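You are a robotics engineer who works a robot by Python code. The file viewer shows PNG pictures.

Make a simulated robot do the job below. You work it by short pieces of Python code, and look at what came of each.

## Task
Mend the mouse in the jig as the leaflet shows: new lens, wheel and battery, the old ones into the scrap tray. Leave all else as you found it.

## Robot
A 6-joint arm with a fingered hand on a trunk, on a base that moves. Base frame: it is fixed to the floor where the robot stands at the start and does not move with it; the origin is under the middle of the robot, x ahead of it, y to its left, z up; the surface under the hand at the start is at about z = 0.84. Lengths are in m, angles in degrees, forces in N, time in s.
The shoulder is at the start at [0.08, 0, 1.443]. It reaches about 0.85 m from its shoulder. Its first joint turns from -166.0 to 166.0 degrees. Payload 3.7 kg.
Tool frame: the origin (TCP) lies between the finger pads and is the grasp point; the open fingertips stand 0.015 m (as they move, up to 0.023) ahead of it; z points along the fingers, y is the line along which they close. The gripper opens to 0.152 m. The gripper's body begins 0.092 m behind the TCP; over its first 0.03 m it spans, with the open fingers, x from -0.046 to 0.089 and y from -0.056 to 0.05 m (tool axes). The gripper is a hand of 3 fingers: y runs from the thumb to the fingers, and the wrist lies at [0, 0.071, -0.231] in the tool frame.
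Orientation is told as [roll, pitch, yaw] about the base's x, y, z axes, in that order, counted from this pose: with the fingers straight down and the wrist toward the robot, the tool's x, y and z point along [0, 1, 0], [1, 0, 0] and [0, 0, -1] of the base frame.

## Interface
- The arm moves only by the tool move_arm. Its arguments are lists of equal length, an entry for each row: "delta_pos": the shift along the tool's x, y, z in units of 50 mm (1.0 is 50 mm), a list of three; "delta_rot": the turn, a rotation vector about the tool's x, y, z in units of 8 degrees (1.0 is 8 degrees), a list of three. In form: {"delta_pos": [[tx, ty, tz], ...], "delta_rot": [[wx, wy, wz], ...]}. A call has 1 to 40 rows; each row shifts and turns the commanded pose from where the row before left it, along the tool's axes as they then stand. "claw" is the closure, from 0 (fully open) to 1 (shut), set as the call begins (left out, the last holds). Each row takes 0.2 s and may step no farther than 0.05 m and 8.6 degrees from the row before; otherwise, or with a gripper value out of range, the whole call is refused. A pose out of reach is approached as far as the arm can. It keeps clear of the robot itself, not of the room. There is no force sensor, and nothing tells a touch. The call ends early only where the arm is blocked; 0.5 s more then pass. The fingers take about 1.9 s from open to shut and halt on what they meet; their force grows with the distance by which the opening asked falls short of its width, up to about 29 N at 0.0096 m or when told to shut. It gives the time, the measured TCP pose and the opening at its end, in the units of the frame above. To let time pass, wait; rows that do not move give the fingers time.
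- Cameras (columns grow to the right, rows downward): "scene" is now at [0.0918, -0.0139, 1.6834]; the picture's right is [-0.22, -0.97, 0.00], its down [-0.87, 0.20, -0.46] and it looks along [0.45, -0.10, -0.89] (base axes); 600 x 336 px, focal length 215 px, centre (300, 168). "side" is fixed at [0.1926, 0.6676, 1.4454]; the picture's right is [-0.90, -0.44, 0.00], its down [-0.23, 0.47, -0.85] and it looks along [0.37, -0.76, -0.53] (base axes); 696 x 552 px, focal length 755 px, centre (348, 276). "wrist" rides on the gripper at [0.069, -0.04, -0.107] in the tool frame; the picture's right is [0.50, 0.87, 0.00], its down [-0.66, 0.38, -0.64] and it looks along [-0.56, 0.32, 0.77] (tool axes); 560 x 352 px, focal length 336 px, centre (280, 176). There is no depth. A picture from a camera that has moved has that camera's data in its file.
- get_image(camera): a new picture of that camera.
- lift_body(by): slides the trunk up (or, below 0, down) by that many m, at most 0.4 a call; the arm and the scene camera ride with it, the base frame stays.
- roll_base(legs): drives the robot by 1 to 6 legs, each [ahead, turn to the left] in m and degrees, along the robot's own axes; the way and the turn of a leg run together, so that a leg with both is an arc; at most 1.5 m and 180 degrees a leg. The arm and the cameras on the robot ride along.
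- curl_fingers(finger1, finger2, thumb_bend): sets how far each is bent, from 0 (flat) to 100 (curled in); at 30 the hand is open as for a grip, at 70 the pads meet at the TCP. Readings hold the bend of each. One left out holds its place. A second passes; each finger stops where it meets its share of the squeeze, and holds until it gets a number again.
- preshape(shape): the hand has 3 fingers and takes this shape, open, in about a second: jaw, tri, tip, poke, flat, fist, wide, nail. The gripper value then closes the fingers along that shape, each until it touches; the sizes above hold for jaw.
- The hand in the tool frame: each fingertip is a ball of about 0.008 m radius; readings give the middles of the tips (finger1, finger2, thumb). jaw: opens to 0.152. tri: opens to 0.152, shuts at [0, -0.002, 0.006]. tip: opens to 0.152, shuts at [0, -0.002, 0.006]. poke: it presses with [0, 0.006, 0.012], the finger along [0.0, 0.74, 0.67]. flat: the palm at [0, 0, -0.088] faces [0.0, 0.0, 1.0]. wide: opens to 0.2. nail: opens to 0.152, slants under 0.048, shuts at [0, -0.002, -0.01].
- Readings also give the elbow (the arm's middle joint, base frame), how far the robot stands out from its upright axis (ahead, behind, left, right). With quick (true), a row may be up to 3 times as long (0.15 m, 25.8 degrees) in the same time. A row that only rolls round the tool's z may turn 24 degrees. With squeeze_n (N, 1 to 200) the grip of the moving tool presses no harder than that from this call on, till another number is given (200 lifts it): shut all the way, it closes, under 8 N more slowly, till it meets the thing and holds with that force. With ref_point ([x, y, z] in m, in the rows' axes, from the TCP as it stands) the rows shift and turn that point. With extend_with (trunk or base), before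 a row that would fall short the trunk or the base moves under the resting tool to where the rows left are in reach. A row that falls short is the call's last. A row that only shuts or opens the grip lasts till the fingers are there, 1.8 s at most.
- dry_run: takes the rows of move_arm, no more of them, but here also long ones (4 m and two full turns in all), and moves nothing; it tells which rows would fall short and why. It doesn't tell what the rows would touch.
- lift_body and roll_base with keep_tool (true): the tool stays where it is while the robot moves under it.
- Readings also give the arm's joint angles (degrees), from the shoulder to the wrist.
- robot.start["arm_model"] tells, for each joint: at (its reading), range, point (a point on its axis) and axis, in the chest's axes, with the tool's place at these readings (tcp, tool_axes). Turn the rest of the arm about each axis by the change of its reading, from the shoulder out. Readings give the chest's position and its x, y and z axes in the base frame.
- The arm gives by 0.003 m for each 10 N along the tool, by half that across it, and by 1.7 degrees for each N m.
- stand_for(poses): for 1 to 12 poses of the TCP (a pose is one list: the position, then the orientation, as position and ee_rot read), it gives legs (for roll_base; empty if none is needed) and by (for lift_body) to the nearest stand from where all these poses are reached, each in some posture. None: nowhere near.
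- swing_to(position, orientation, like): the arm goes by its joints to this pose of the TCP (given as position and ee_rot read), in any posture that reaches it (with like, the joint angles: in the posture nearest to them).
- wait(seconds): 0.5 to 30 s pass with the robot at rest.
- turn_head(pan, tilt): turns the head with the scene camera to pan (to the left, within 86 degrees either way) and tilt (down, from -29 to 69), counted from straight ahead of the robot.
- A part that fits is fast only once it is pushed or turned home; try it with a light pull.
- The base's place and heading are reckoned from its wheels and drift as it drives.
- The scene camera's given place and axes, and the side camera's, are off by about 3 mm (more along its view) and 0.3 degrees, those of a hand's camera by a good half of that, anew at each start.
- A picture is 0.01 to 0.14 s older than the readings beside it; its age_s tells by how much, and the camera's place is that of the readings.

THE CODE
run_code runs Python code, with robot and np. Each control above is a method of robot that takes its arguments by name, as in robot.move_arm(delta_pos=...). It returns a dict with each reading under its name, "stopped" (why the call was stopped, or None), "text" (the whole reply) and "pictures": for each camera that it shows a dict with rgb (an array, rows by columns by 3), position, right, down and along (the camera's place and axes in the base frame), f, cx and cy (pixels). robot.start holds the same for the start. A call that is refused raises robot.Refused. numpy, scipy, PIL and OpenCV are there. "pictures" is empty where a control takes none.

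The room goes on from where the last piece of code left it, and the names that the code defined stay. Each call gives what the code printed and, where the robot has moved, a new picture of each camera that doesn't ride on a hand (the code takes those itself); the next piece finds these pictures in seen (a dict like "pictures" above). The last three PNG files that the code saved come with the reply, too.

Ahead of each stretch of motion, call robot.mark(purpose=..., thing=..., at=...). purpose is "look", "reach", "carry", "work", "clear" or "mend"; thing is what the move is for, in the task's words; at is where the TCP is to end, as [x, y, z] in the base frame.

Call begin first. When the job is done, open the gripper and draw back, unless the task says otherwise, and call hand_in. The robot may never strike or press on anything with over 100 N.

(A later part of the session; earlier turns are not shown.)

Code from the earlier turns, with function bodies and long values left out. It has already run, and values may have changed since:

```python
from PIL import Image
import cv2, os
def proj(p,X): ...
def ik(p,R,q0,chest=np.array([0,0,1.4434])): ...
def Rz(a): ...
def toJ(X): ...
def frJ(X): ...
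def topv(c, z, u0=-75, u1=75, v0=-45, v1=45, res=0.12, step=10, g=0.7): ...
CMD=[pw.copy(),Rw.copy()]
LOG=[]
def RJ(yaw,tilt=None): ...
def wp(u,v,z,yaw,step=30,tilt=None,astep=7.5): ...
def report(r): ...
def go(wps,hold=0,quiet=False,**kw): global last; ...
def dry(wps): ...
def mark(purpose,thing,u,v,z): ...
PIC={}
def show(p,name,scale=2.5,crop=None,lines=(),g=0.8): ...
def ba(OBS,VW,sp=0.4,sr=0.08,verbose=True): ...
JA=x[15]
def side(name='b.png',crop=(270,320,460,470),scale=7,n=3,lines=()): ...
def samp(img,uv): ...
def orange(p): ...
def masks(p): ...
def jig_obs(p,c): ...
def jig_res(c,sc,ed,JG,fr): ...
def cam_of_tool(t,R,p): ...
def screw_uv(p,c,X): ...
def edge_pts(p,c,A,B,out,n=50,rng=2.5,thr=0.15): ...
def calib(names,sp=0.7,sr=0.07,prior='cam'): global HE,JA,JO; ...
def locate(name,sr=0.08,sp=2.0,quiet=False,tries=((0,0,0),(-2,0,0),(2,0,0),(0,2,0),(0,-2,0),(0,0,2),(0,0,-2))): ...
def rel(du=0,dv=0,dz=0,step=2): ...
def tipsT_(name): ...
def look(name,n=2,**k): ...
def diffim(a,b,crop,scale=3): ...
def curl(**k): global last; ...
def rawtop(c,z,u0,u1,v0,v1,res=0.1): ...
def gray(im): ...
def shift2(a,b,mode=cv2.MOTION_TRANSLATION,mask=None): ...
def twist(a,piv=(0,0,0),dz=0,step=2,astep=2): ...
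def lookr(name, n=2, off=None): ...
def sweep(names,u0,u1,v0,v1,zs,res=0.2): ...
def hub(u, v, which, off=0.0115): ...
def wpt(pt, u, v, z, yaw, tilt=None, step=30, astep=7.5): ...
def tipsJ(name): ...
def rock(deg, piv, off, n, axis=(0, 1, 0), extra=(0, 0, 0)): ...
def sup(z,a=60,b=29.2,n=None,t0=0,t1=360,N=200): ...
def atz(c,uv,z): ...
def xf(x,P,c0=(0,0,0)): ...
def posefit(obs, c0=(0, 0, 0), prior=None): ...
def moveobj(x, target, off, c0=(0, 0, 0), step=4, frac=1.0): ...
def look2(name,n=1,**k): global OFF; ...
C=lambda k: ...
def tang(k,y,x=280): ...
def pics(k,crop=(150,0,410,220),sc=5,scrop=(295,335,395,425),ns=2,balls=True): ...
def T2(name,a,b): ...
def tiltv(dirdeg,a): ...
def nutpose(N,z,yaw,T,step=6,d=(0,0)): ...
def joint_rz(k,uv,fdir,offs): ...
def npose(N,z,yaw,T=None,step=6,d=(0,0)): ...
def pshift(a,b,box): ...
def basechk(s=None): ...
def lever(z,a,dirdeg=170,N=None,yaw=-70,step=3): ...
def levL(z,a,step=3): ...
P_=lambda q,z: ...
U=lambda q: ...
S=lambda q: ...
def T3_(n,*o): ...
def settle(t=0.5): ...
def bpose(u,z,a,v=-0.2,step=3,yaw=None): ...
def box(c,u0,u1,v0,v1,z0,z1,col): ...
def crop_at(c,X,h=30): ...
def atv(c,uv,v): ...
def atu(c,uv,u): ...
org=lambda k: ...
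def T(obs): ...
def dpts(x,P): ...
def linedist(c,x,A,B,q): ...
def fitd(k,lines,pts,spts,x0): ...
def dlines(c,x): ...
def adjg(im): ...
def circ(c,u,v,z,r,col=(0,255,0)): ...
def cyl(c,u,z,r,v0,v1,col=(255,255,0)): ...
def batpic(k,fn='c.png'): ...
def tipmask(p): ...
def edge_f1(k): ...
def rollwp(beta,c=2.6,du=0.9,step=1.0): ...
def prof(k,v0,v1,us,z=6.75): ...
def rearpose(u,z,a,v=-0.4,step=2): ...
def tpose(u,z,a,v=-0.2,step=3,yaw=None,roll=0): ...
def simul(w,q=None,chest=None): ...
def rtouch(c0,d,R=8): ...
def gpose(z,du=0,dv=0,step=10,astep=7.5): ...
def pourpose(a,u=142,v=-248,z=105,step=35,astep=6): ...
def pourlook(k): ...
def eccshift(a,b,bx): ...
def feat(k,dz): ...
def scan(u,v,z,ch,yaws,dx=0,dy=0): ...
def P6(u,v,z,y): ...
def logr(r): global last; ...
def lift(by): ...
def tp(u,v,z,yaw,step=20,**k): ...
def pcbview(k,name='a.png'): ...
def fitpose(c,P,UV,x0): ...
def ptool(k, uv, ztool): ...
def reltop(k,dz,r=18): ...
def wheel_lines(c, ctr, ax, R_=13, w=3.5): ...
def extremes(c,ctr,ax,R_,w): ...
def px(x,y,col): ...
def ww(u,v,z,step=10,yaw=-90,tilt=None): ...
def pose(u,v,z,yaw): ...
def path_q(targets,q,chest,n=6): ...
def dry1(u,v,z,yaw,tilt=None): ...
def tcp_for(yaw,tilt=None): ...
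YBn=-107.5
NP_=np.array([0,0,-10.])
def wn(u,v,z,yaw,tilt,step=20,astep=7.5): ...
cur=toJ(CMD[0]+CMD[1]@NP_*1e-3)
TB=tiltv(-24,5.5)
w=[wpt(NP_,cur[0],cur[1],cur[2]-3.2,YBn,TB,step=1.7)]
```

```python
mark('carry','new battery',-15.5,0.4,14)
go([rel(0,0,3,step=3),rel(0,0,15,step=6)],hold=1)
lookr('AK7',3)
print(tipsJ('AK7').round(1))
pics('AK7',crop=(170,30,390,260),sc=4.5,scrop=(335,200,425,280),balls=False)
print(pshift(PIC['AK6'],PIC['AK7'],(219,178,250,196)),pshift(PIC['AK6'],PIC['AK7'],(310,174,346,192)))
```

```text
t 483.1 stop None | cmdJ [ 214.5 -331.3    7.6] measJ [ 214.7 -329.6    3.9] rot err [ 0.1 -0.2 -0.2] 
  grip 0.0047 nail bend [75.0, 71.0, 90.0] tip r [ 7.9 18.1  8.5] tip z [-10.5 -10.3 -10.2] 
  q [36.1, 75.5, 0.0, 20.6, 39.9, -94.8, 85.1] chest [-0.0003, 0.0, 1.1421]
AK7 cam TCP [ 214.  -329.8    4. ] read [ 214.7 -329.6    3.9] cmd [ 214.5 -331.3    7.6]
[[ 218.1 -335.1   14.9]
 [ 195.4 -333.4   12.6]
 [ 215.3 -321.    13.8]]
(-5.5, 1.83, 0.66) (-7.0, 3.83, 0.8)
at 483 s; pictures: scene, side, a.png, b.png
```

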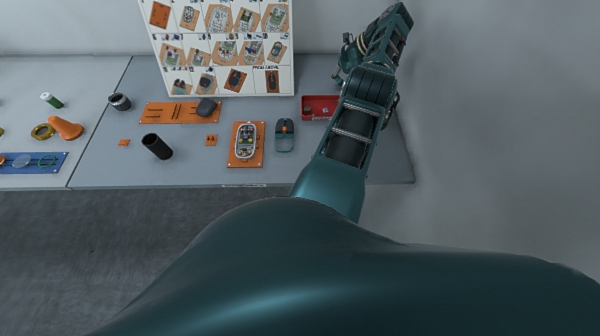

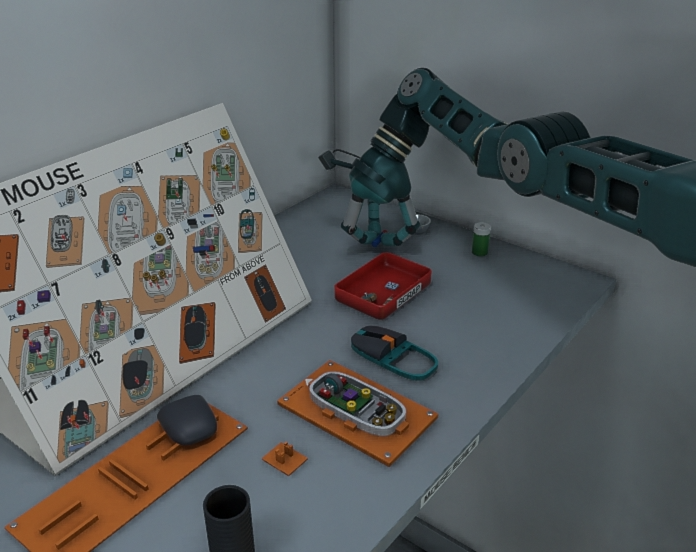

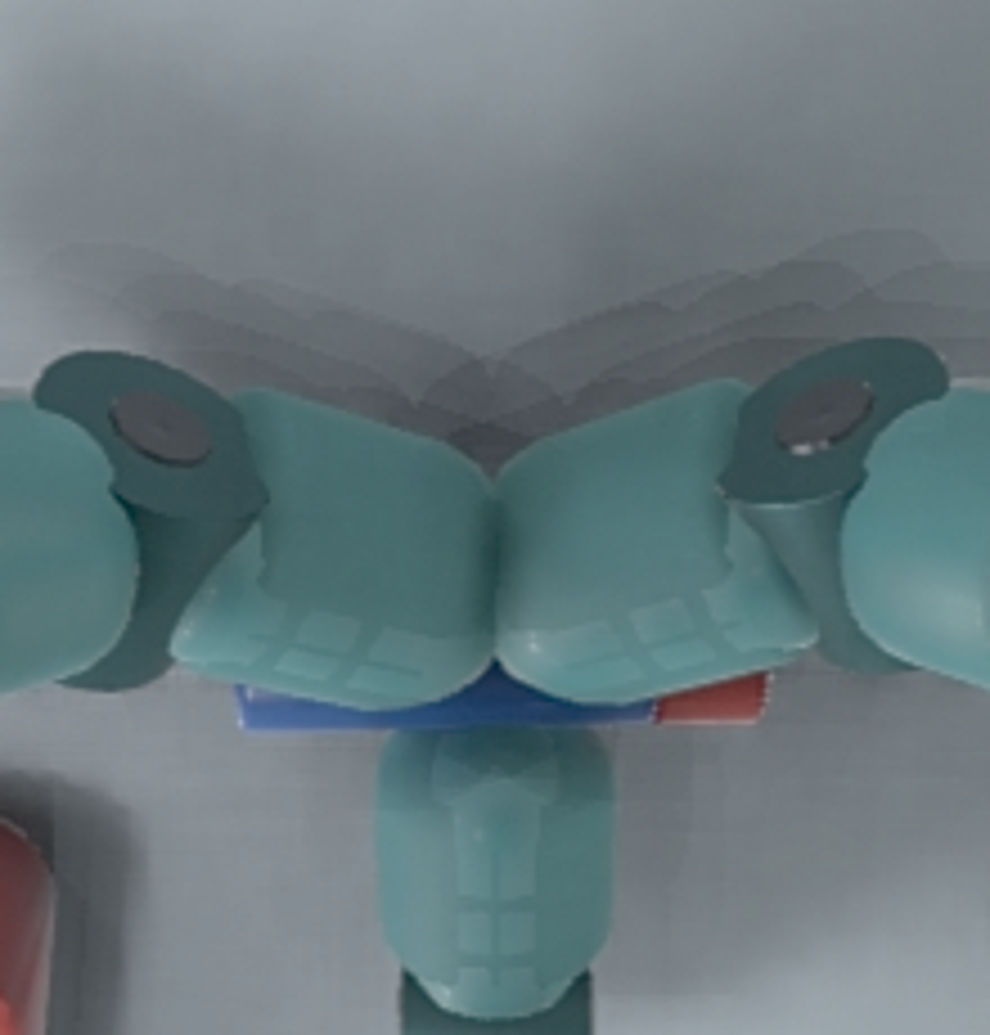

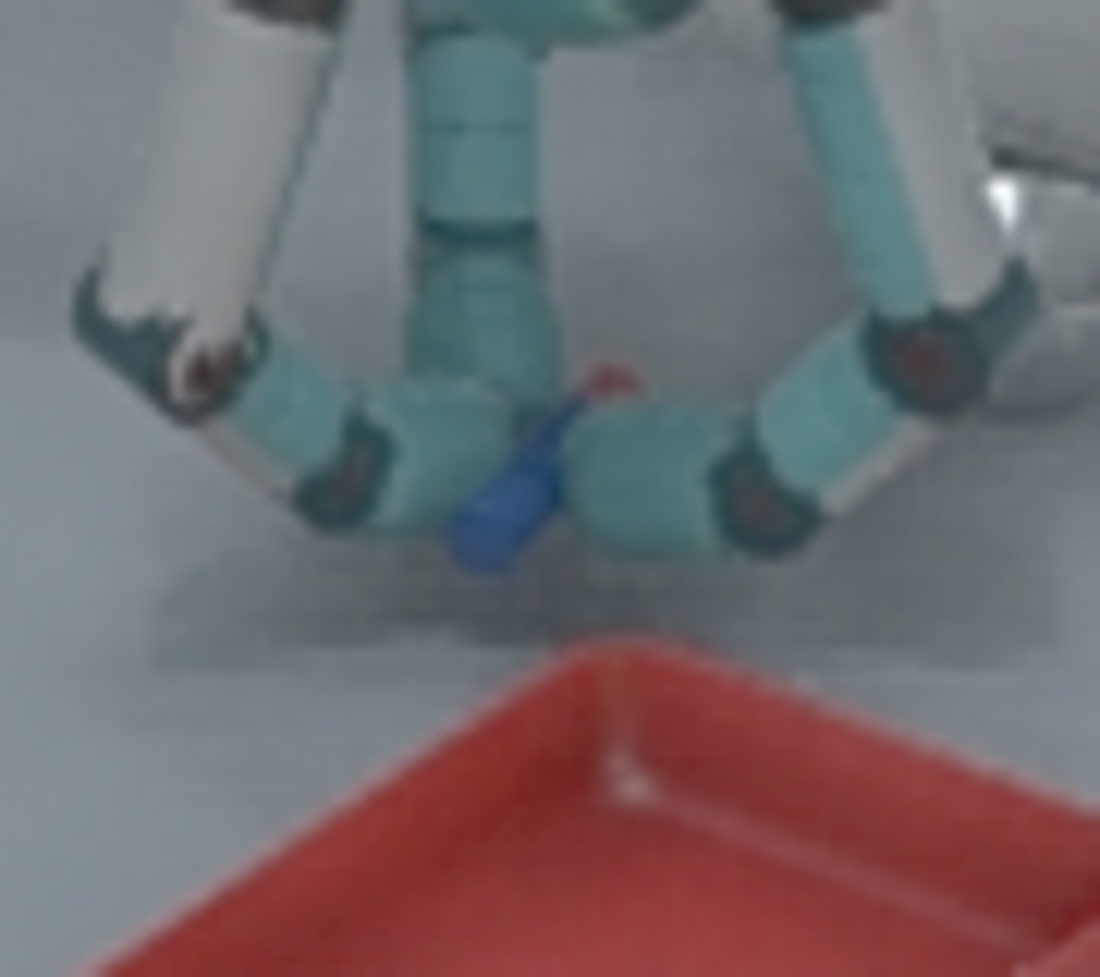

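```python
for W_p,a in [((200,-328,15),10),((190,-326,15),10),((185,-325,15),8),((175,-325,20),8),((175,-325,20),11),((160,-325,20),11)]:
    out=[]
    for cz in [1.142,1.2,1.27,1.32,1.35,1.38]:
        q,e=ik(frJ(W_p),RJ(-110,tiltv(-28,a)),[25,30,0,70,30,-90,100],np.array([0,0,cz]))
        out.append('%.2f q4 %.0f q6 %.0f e%.1f'%(cz,q[3],q[5],e))
    print(W_p,a,out)
lookr('AK8',2);print(pshift(PIC['AK7'],PIC['AK8'],(219,178,250,196)),LOG[-1][2]['clock'])
```

```text
(200, -328, 15) 10 ['1.14 q4 54 q6 -105 e0.0', '1.20 q4 49 q6 -99 e0.0', '1.27 q4 36 q6 -88 e0.0', '1.32 q4 14 q6 -74 e0.3', '1.35 q4 14 q6 -70 e1.2', '1.38 q4 14 q6 -66 e2.1']
(190, -326, 15) 10 ['1.14 q4 59 q6 -107 e0.0', '1.20 q4 55 q6 -101 e0.0', '1.27 q4 44 q6 -91 e0.0', '1.32 q4 27 q6 -80 e0.0', '1.35 q4 14 q6 -71 e0.5', '1.38 q4 14 q6 -67 e1.5']
(185, -325, 15) 8 ['1.14 q4 58 q6 -108 e0.0', '1.20 q4 53 q6 -102 e0.0', '1.27 q4 42 q6 -92 e0.0', '1.32 q4 23 q6 -80 e0.0', '1.35 q4 14 q6 -73 e0.7', '1.38 q4 14 q6 -69 e1.6']
(175, -325, 20) 8 ['1.14 q4 62 q6 -111 e0.0', '1.20 q4 59 q6 -105 e0.0', '1.27 q4 49 q6 -96 e0.0', '1.32 q4 37 q6 -87 e0.0', '1.35 q4 18 q6 -76 e0.0', '1.38 q4 14 q6 -71 e0.9']
(175, -325, 20) 11 ['1.14 q4 67 q6 -111 e0.0', '1.20 q4 64 q6 -105 e0.0', '1.27 q4 56 q6 -96 e0.0', '1.32 q4 45 q6 -88 e0.0', '1.35 q4 35 q6 -81 e0.0', '1.38 q4 14 q6 -69 e0.2']
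(160, -325, 20) 11 ['1.14 q4 73 q6 -113 e0.0', '1.20 q4 70 q6 -107 e0.0', '1.27 q4 62 q6 -99 e0.0', '1.32 q4 53 q6 -91 e0.0', '1.35 q4 45 q6 -86 e0.0', '1.38 q4 34 q6 -79 e0.0']
AK8 cam TCP [ 214.  -329.8    4. ] read [ 214.7 -329.6    3.9] cmd [ 214.5 -331.3    7.6]
(0.0, 0.0, 1.0) 483.1
at 483 s; pictures: none, as the robot has not moved
```

```python
T2_=tiltv(-28,11)
w=[wp(208,-331,16,-108,step=11,tilt=TB*0.85+T2_*0.15),wp(175,-329,25,-110,step=12,tilt=T2_)]
dry(w);go(w,hold=0)
lookr('AK9',2)
show(PIC['AK9'],'a.png',4.5,(170,30,390,260),(),0.6)
print(pshift(PIC['AK7'],PIC['AK9'],(219,178,250,196)),pshift(PIC['AK7'],PIC['AK9'],(310,174,346,192)))
```

```text
4 rows: every row is in reach
fingertips at the last pose, as now bent (base frame): [[0.585, -0.302, 0.883], [0.563, -0.294, 0.878], [0.585, -0.288, 0.881]]
t 484.3 stop None | cmdJ [ 175. -329.   25.] measJ [ 175.5 -326.7   21.2] rot err [ 0.3 -0.4  0. ] 
  grip 0.0044 nail bend [75.0, 71.0, 90.0] tip r [ 7.9 18.1  8.5] tip z [-10.5 -10.3 -10.2] 
  q [37.4, 56.4, 0.0, 67.2, 43.1, -110.7, 100.8] chest [-0.0007, 0.0001, 1.1421]
AK9 cam TCP [ 173.9 -326.3   21.4] read [ 175.5 -326.7   21.2] cmd [ 175. -329.   25.]
(-0.33, -0.5, 0.92) (0.17, 0.0, 0.92)
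at 484 s; pictures: scene, side, a.png
```

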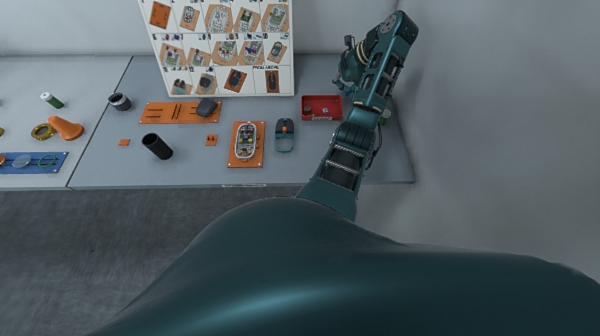

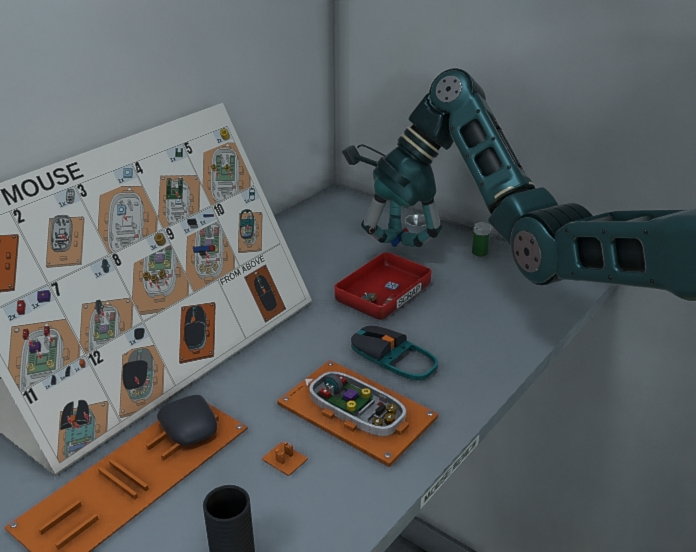

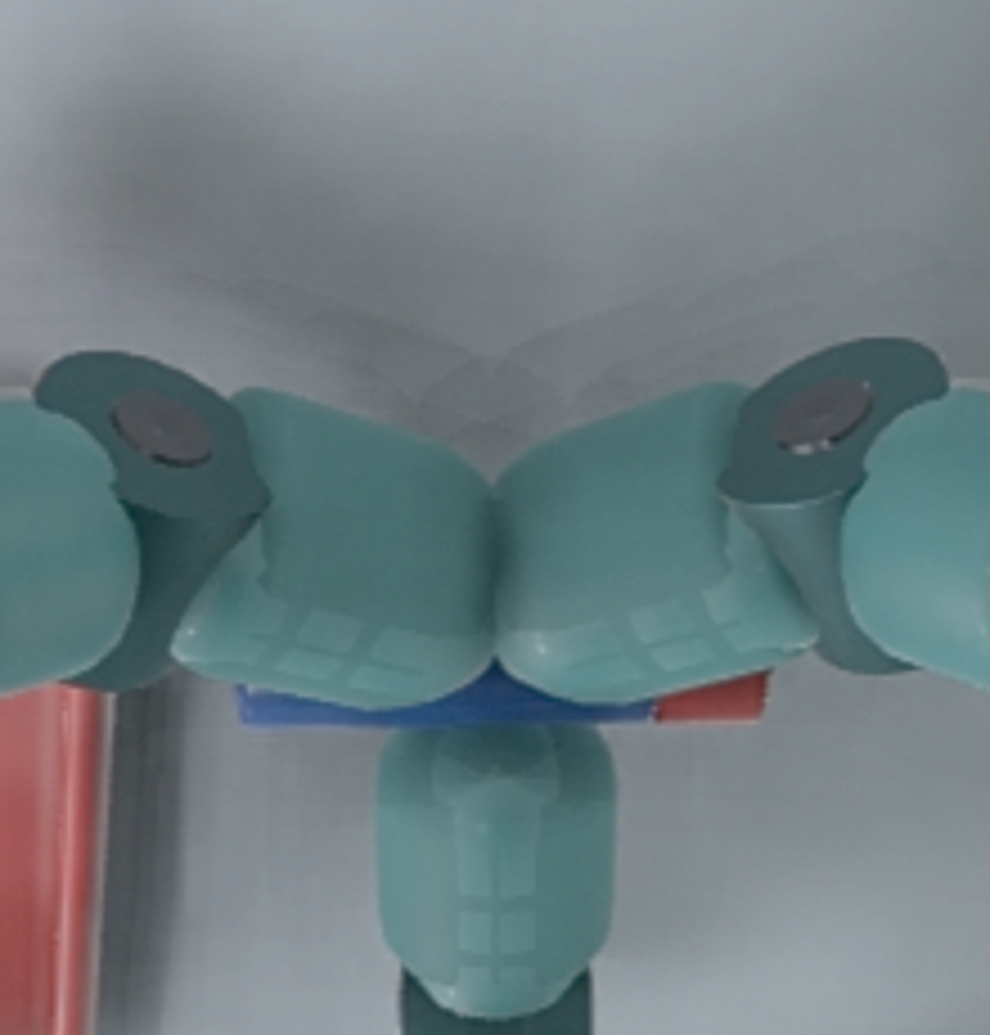

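```python
r=robot.lift_body(by=0.21,keep_tool=True);logr(r)
lookr('AL0',2)
show(PIC['AL0'],'a.png',4.5,(170,30,390,260),(),0.6)
print(pshift(PIC['AK7'],PIC['AL0'],(219,178,250,196)),pshift(PIC['AK7'],PIC['AL0'],(310,174,346,192)))
```

```text
t 487.9 stop None | cmdJ [ 175. -329.   25.] measJ [ 174.9 -327.3   20.5] rot err [ 0.4 -0.1  0.1] 
  grip 0.0044 nail bend [75.0, 71.0, 90.0] tip r [ 7.9 18.1  8.5] tip z [-10.5 -10.3 -10.2] 
  q [37.4, 50.6, 0.0, 32.9, 40.4, -80.3, 74.3] chest [-0.0001, -0.0011, 1.3512]
AL0 cam TCP [ 176.5 -327.5   19.6] read [ 174.9 -327.3   20.5] cmd [ 175. -329.   25.]
(-0.17, -0.67, 0.91) (0.0, 0.0, 0.94)
at 488 s; pictures: scene, side, a.png
```

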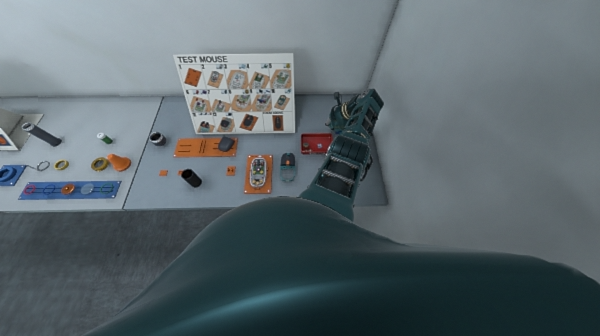

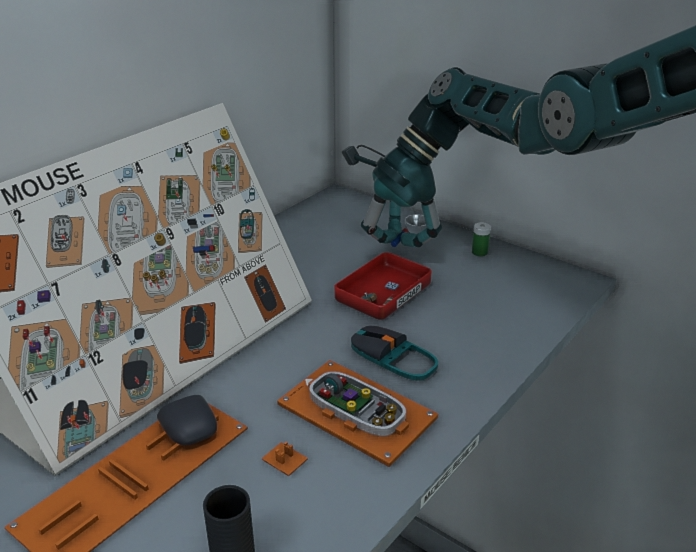

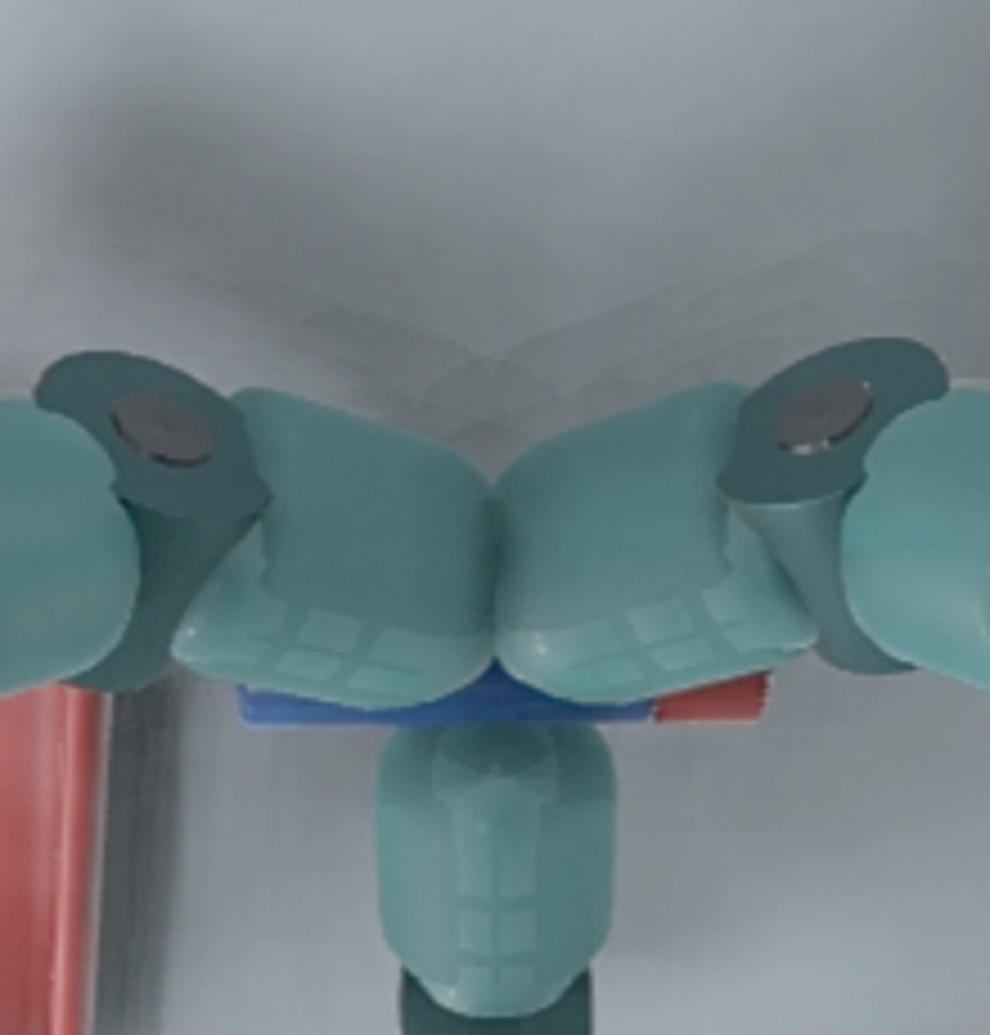

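```python
def prof_edge(img,p0,p1,n=200,ch=None):
    g=img.astype(np.float32)
    xs=np.linspace(p0[0],p1[0],n);ys=np.linspace(p0[1],p1[1],n)
    v=np.stack([cv2.remap(np.ascontiguousarray(g[...,c]),(xs-0.5).astype(np.float32)[None],(ys-0.5).astype(np.float32)[None],cv2.INTER_CUBIC)[0] for c in range(3)],-1)
    a,b=v[:n//6].mean(0),v[-n//6:].mean(0);tt=((v-a)@(b-a))/((b-a)@(b-a));i=np.argmin(np.abs(np.convolve(tt,np.ones(9)/9,'same')-0.5)+np.abs(np.arange(n)-n/2)*1e-3)
    return np.array([xs[i],ys[i]])
n2=np.array([-0.866,0.5,0]);aa=np.array([0.5,0.866,0])
def batt_meas(k,yb,yr):
    im=PIC[k]['rgb']
    eL=prof_edge(im,(219,yb-4),(229,yb-4));eR=prof_edge(im,(335,yr-4),(346,yr-4))
    sL=prof_edge(im,(236,yb-3.5),(236,yb+4));sR=prof_edge(im,(329,yr-3.5),(329,yr+4))
    return eL,eR,sL,sR
for k,yb,yr in [('AK5',188.5,184.7),('AK6',192,188),('AK7',192,190.3),('AL0',191,190)]:
    m=batt_meas(k,yb,yr);print(k,np.round(m,2).tolist())
    if k=='AK5':
        print(' J ends',atz(C(k),m[0],-3.5).round(2),atz(C(k),m[1],-3.5).round(2),np.linalg.norm(atz(C(k),m[0],-3.5)-atz(C(k),m[1],-3.5)))
    for zt in (-8,-6,-4,-2):
        P_=[ptool(k,q,zt) for q in m];print('   zt',zt,'len %.2f mid %.2f'%((P_[1]-P_[0])@aa,(P_[1]+P_[0])@aa/2),'sil n2',(P_[2]@n2).round(2),(P_[3]@n2).round(2))
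t,R=PIC['AK5']['tool'];print('AK5 battery z in tool',(R.T@(frJ([209.1,-330.4,-4.6])-t)*1e3).round(1))
ims=[topv(C(k),7,-45,5,-32,32,res=0.075,step=5,g=0.6) for k in ['AH3','AK1']]
Image.fromarray(np.hstack(ims)).save('a.png')
```

```text
AK5 [[222.72, 184.5], [341.36, 180.7], [236.0, 188.77], [329.0, 184.48]]
 J ends [ 200.16 -310.29   -3.5 ] [ 209.61 -354.07   -3.5 ] 44.78646239444498
   zt -8 len 44.60 mid 1.14 sil n2 10.67 8.5
   zt -6 len 45.54 mid 1.16 sil n2 12.51 10.29
   zt -4 len 46.48 mid 1.18 sil n2 14.34 12.07
   zt -2 len 47.42 mid 1.19 sil n2 16.17 13.86
AK6 [[223.22, 188.0], [340.86, 184.0], [236.0, 191.78], [329.0, 188.27]]
   zt -8 len 44.61 mid 1.14 sil n2 12.24 10.44
   zt -6 len 45.56 mid 1.16 sil n2 14.11 12.26
   zt -4 len 46.50 mid 1.18 sil n2 15.97 14.09
   zt -2 len 47.44 mid 1.20 sil n2 17.84 15.92
AK7 [[224.03, 188.0], [339.86, 186.3], [236.0, 192.01], [329.0, 189.7]]
   zt -8 len 44.07 mid 1.18 sil n2 12.36 11.18
   zt -6 len 45.00 mid 1.19 sil n2 14.23 13.02
   zt -4 len 45.93 mid 1.21 sil n2 16.1 14.87
   zt -2 len 46.86 mid 1.23 sil n2 17.96 16.71
AL0 [[223.57, 187.0], [339.81, 186.0], [236.0, 190.82], [329.0, 189.82]]
   zt -8 len 44.15 mid 1.10 sil n2 11.74 11.24
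   zt -6 len 45.08 mid 1.11 sil n2 13.59 13.08
   zt -4 len 46.01 mid 1.13 sil n2 15.45 14.93
   zt -2 len 46.94 mid 1.15 sil n2 17.3 16.77
AK5 battery z in tool [-2.6  2.1 -6.4]
at 488 s; pictures: a.png
```

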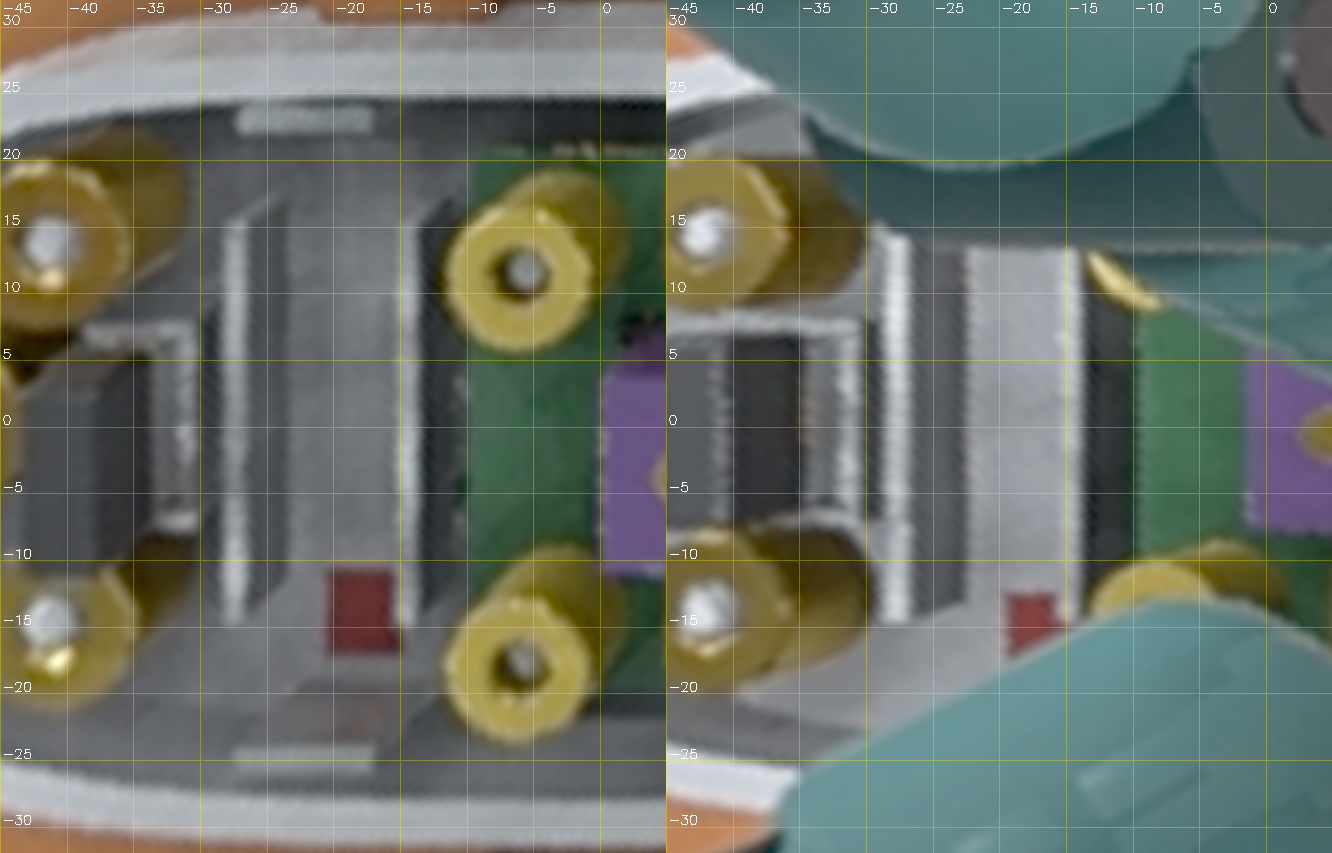

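```python
BT=7.05*n2+1.13*aa+np.array([0,0,-5.1])
OF=np.array([-1.0,2.2,-3.6])
def wb(u,v,z,yaw=-120,tilt=None,step=20): return wpt(BT,u-OF[0],v-OF[1],z-OF[2],yaw,tilt,step=step)
w=[wp(168,-322,38,-110.5,step=16,tilt=T2_*0.95),wp(150,-292,50,-111.5,step=20,tilt=T2_*0.85),wb(0,-55,52,-118.5,T2_*0.15,step=36),wb(-17,-14,46,-119.7,None,step=24),wb(-21.5,0.6,36,step=10)]
dry(w);go(w,hold=1)
look2('AL1',3)
t,R=PIC['AL1']['tool'];print('battery',toJ(t+R@BT*1e-3).round(2))
pics('AL1',crop=(170,60,390,290),sc=4.5,scrop=(320,350,420,440),balls=False)
print(np.round(batt_meas('AL1',191,190),2).tolist())
```

```text
16 rows: every row is in reach
fingertips at the last pose, as now bent (base frame): [[0.468, 0.056, 0.891], [0.447, 0.068, 0.891], [0.471, 0.07, 0.891]]
t 491.5 stop None | cmdJ [-13.5  -0.5  34.5] measJ [-13.1   0.7  30.9] rot err [ 0.1 -0.3 -0.3] 
  grip 0.0042 nail bend [75.0, 71.0, 90.0] tip r [ 7.9 17.7  8.5] tip z [-10.5 -10.1 -10.2] 
  q [-2.0, 9.1, 0.0, 108.6, 27.6, -87.5, 140.2] chest [-0.0001, -0.0008, 1.351]
AL1 cmd [-13.5  -0.5  34.5] true [-13.65   2.88  30.34] true-cmd [-0.2   3.35 -4.16] rot [-0.04 -0.07 -0.25] n 2 71 rms 0.41
[[-9.9, -4.1, 40.8], [-31.4, 2.3, 40.4], [-9.6, 10.3, 40.5]]
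[[-9.9, -4.1, 40.8], [-31.4, 2.3, 40.4], [-9.6, 10.3, 40.5]]
battery [-20.72   1.78  35.43]
[[223.32, 187.0], [339.7, 186.0], [236.0, 190.78], [329.0, 189.48]]
at 492 s; pictures: scene, side, a.png, b.png
```

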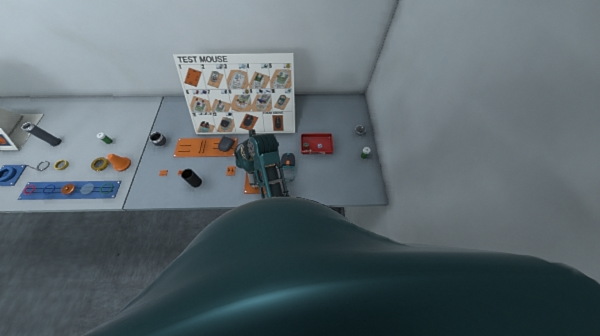

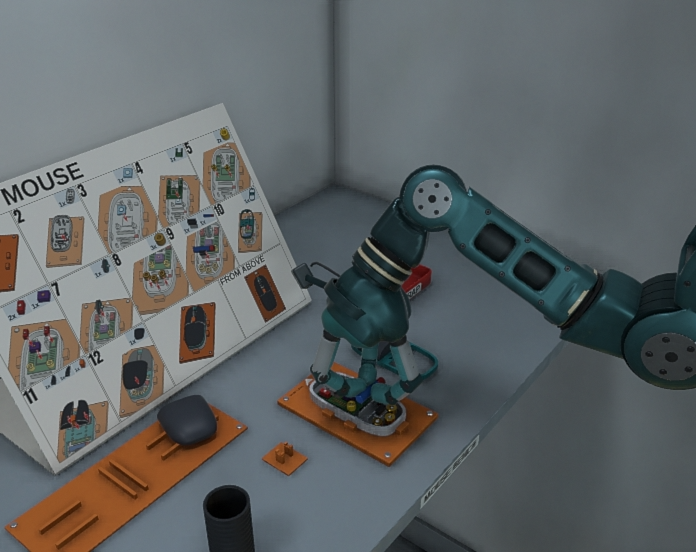

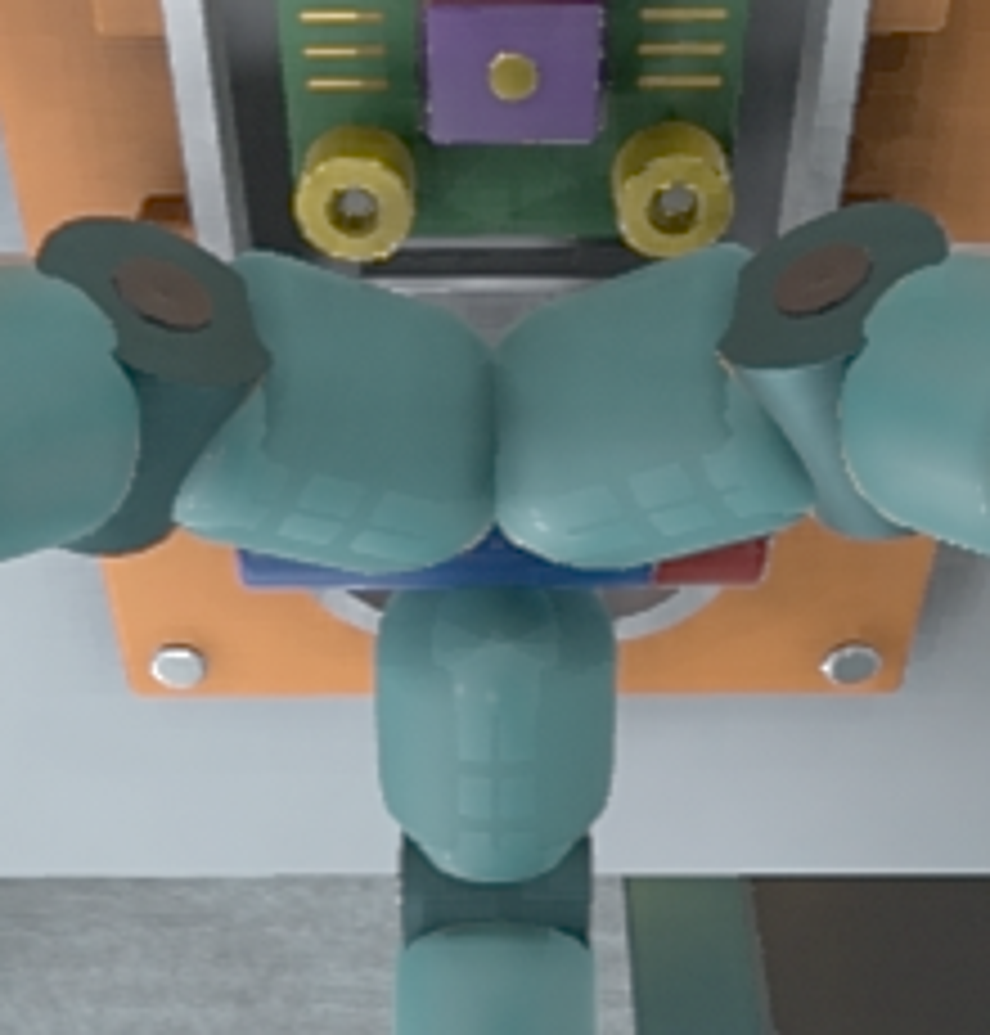

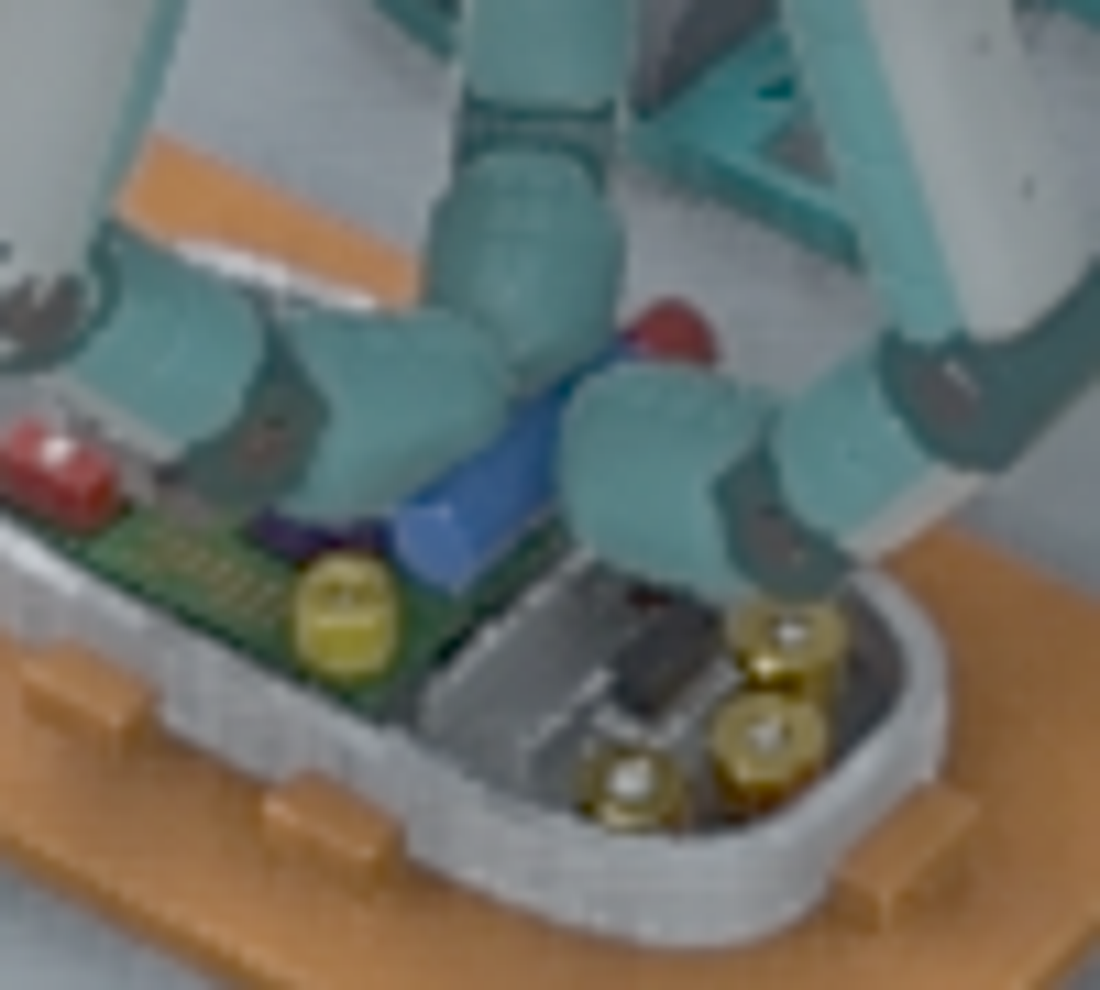

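```python
def wallv(k,us=(-2,2,8,14,20),z=11.2,side=(1,-1)):
    c=C(k);im=PIC[k]['rgb'];out=[]
    for u in us:
        row=[]
        for s in side:
            o=atz(c,prof_edge(im,proj(c,frJ([u,s*27.5+0.5,z])),proj(c,frJ([u,s*31+0.5,z]))),z)[1]
            row.append(o)
        out.append((u,round(row[0],2),round(row[1],2),round((row[0]+row[1])/2,2)))
    return out
print(wallv('AL1'))
c=C('AL1')
for nm,uv in dict(nL=(170+355/4.5,60+207/4.5),nR=(170+675/4.5,60+205/4.5),sens=(170+514/4.5,60+76/4.5)).items(): print(nm,atz(c,uv,14.3).round(2))
print('rear',atz(c,(170+320/4.5,60+592/4.5),11.2).round(2),atz(c,(170+718/4.5,60+590/4.5),11.2).round(2))
ims=[topv(C('AL1'),11.2,-20,35,-34,34,res=0.075,step=5,g=0.6),topv(C('AH3'),10,-45,5,-34,34,res=0.075,step=5,g=0.6)]
Image.fromarray(np.hstack(ims)).save('a.png')
```

```text
[(-2, np.float64(29.55), np.float64(-28.57), np.float64(0.49)), (2, np.float64(29.55), np.float64(-28.46), np.float64(0.54)), (8, np.float64(29.51), np.float64(-28.44), np.float64(0.54)), (14, np.float64(29.46), np.float64(-28.34), np.float64(0.56)), (20, np.float64(29.46), np.float64(-28.27), np.float64(0.6))]
nL [-2.11 14.57 14.3 ]
nR [ -2.05 -13.43  14.3 ]
sens [ 9.85  0.71 14.3 ]
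rear [-50.9   21.74  11.2 ] [-50.84 -22.01  11.2 ]
at 492 s; pictures: a.png
```

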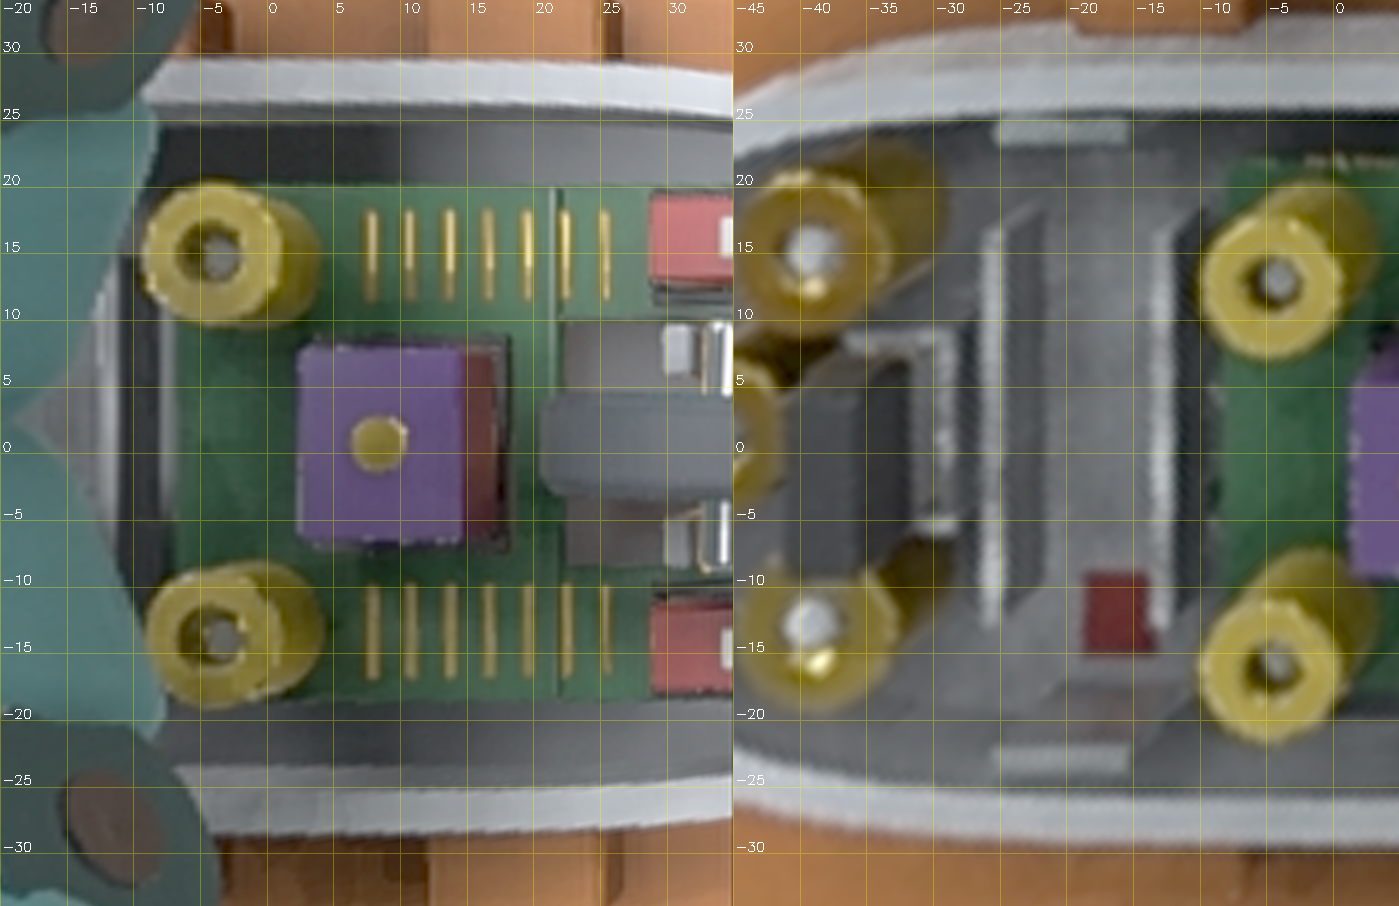

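```python
ks=[k for k in PIC if not k.startswith('s') and 'tool' in PIC[k] and k[0] in 'MPQ']
for k in ks:
    t,R=PIC[k]['tool'];yaw=np.degrees(np.arctan2(*(Rz(JA).T@R[:,1])[1::-1]))
    print(k,toJ(t).round(0),round(yaw),end=' | ')
ims=[topv(C(k),9,-40,-2,-34,34,res=0.085,step=5,g=0.6) for k in ['N9','O0','O3','M0']]
Image.fromarray(np.hstack(ims)).save('a.png')
```

```text
M0 [-10.  -2.  58.] -120 | M1 [  14. -113.   31.] -120 | M2 [  16. -113.    8.] -120 | M3 [  15. -113.    8.] -120 | M4 [35.  1. 55.] -120 | M5 [34.  0. 50.] -120 | P0 [ 118. -207.   36.] -90 | P1 [ 118. -207.   47.] -90 | Q0 [ -1. -14.  35.] -80 | Q1 [ -2. -14.  23.] -80 | Q2 [ -2. -14.  24.] -80 | Q3 [ -2. -14.  26.] -80 | Q4 [ -1. -14.  33.] -80 | Q5 [ -1. -13.  23.] -69 | Q6 [ -1. -13.  23.] -69 | Q7 [ -1. -13.  24.] -69 | Q8 [ -1. -13.  26.] -69 |
at 492 s; pictures: a.png
```

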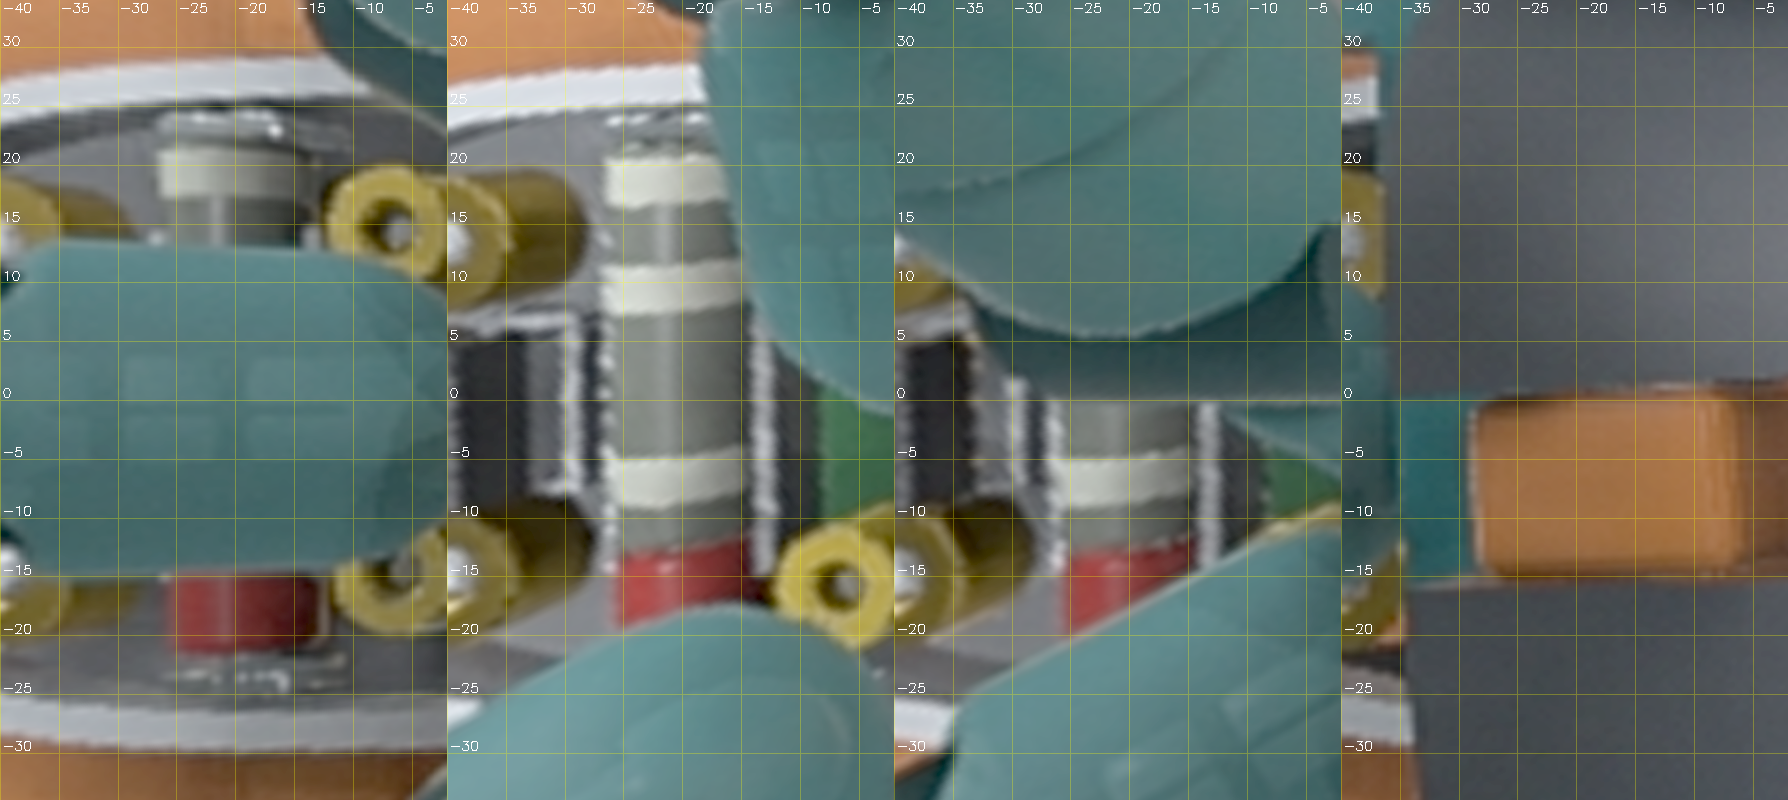

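```python
go([rel(-0.8,-1.5,-8,step=8),rel(-0.8,-1.5,-15.6,step=3.8)],hold=1)
look2('AL2',3)
t,R=PIC['AL2']['tool'];print('battery',toJ(t+R@BT*1e-3).round(2))
pics('AL2',crop=(170,60,390,290),sc=4.5,scrop=(320,350,420,440),balls=False)
print(np.round(batt_meas('AL2',191,190),2).tolist());print(wallv('AL2',us=(4,8,14,20)))
```

```text
t 492.7 stop None | cmdJ [-14.3  -2.   18.9] measJ [-13.5  -0.7  14.5] rot err [ 0.1 -0.2 -0.3] 
  grip 0.0042 nail bend [75.0, 71.0, 90.0] tip r [ 7.9 17.7  8.5] tip z [-10.5 -10.1 -10.2] 
  q [-1.7, 8.0, 0.0, 106.5, 27.9, -84.8, 138.5] chest [-0.0002, -0.0009, 1.351]
AL2 cmd [-14.3  -2.   18.9] true [-15.03   0.97  14.76] true-cmd [-0.78  2.94 -4.14] rot [-0.   -0.07 -0.26] n 1 76 rms 0.4
[[-11.2, -6.0, 25.3], [-32.7, 0.4, 24.8], [-10.9, 8.4, 25.0]]
[[-11.2, -6.0, 25.3], [-32.7, 0.4, 24.8], [-10.9, 8.4, 25.0]]
battery [-22.09  -0.13  19.85]
[[223.37, 187.0], [339.53, 186.0], [236.0, 191.31], [329.0, 189.52]]
[(4, np.float64(29.57), np.float64(-28.44), np.float64(0.56)), (8, np.float64(29.57), np.float64(-28.48), np.float64(0.54)), (14, np.float64(29.46), np.float64(-28.32), np.float64(0.57)), (20, np.float64(29.41), np.float64(-28.3), np.float64(0.55))]
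at 493 s; pictures: scene, side, a.png, b.png
```

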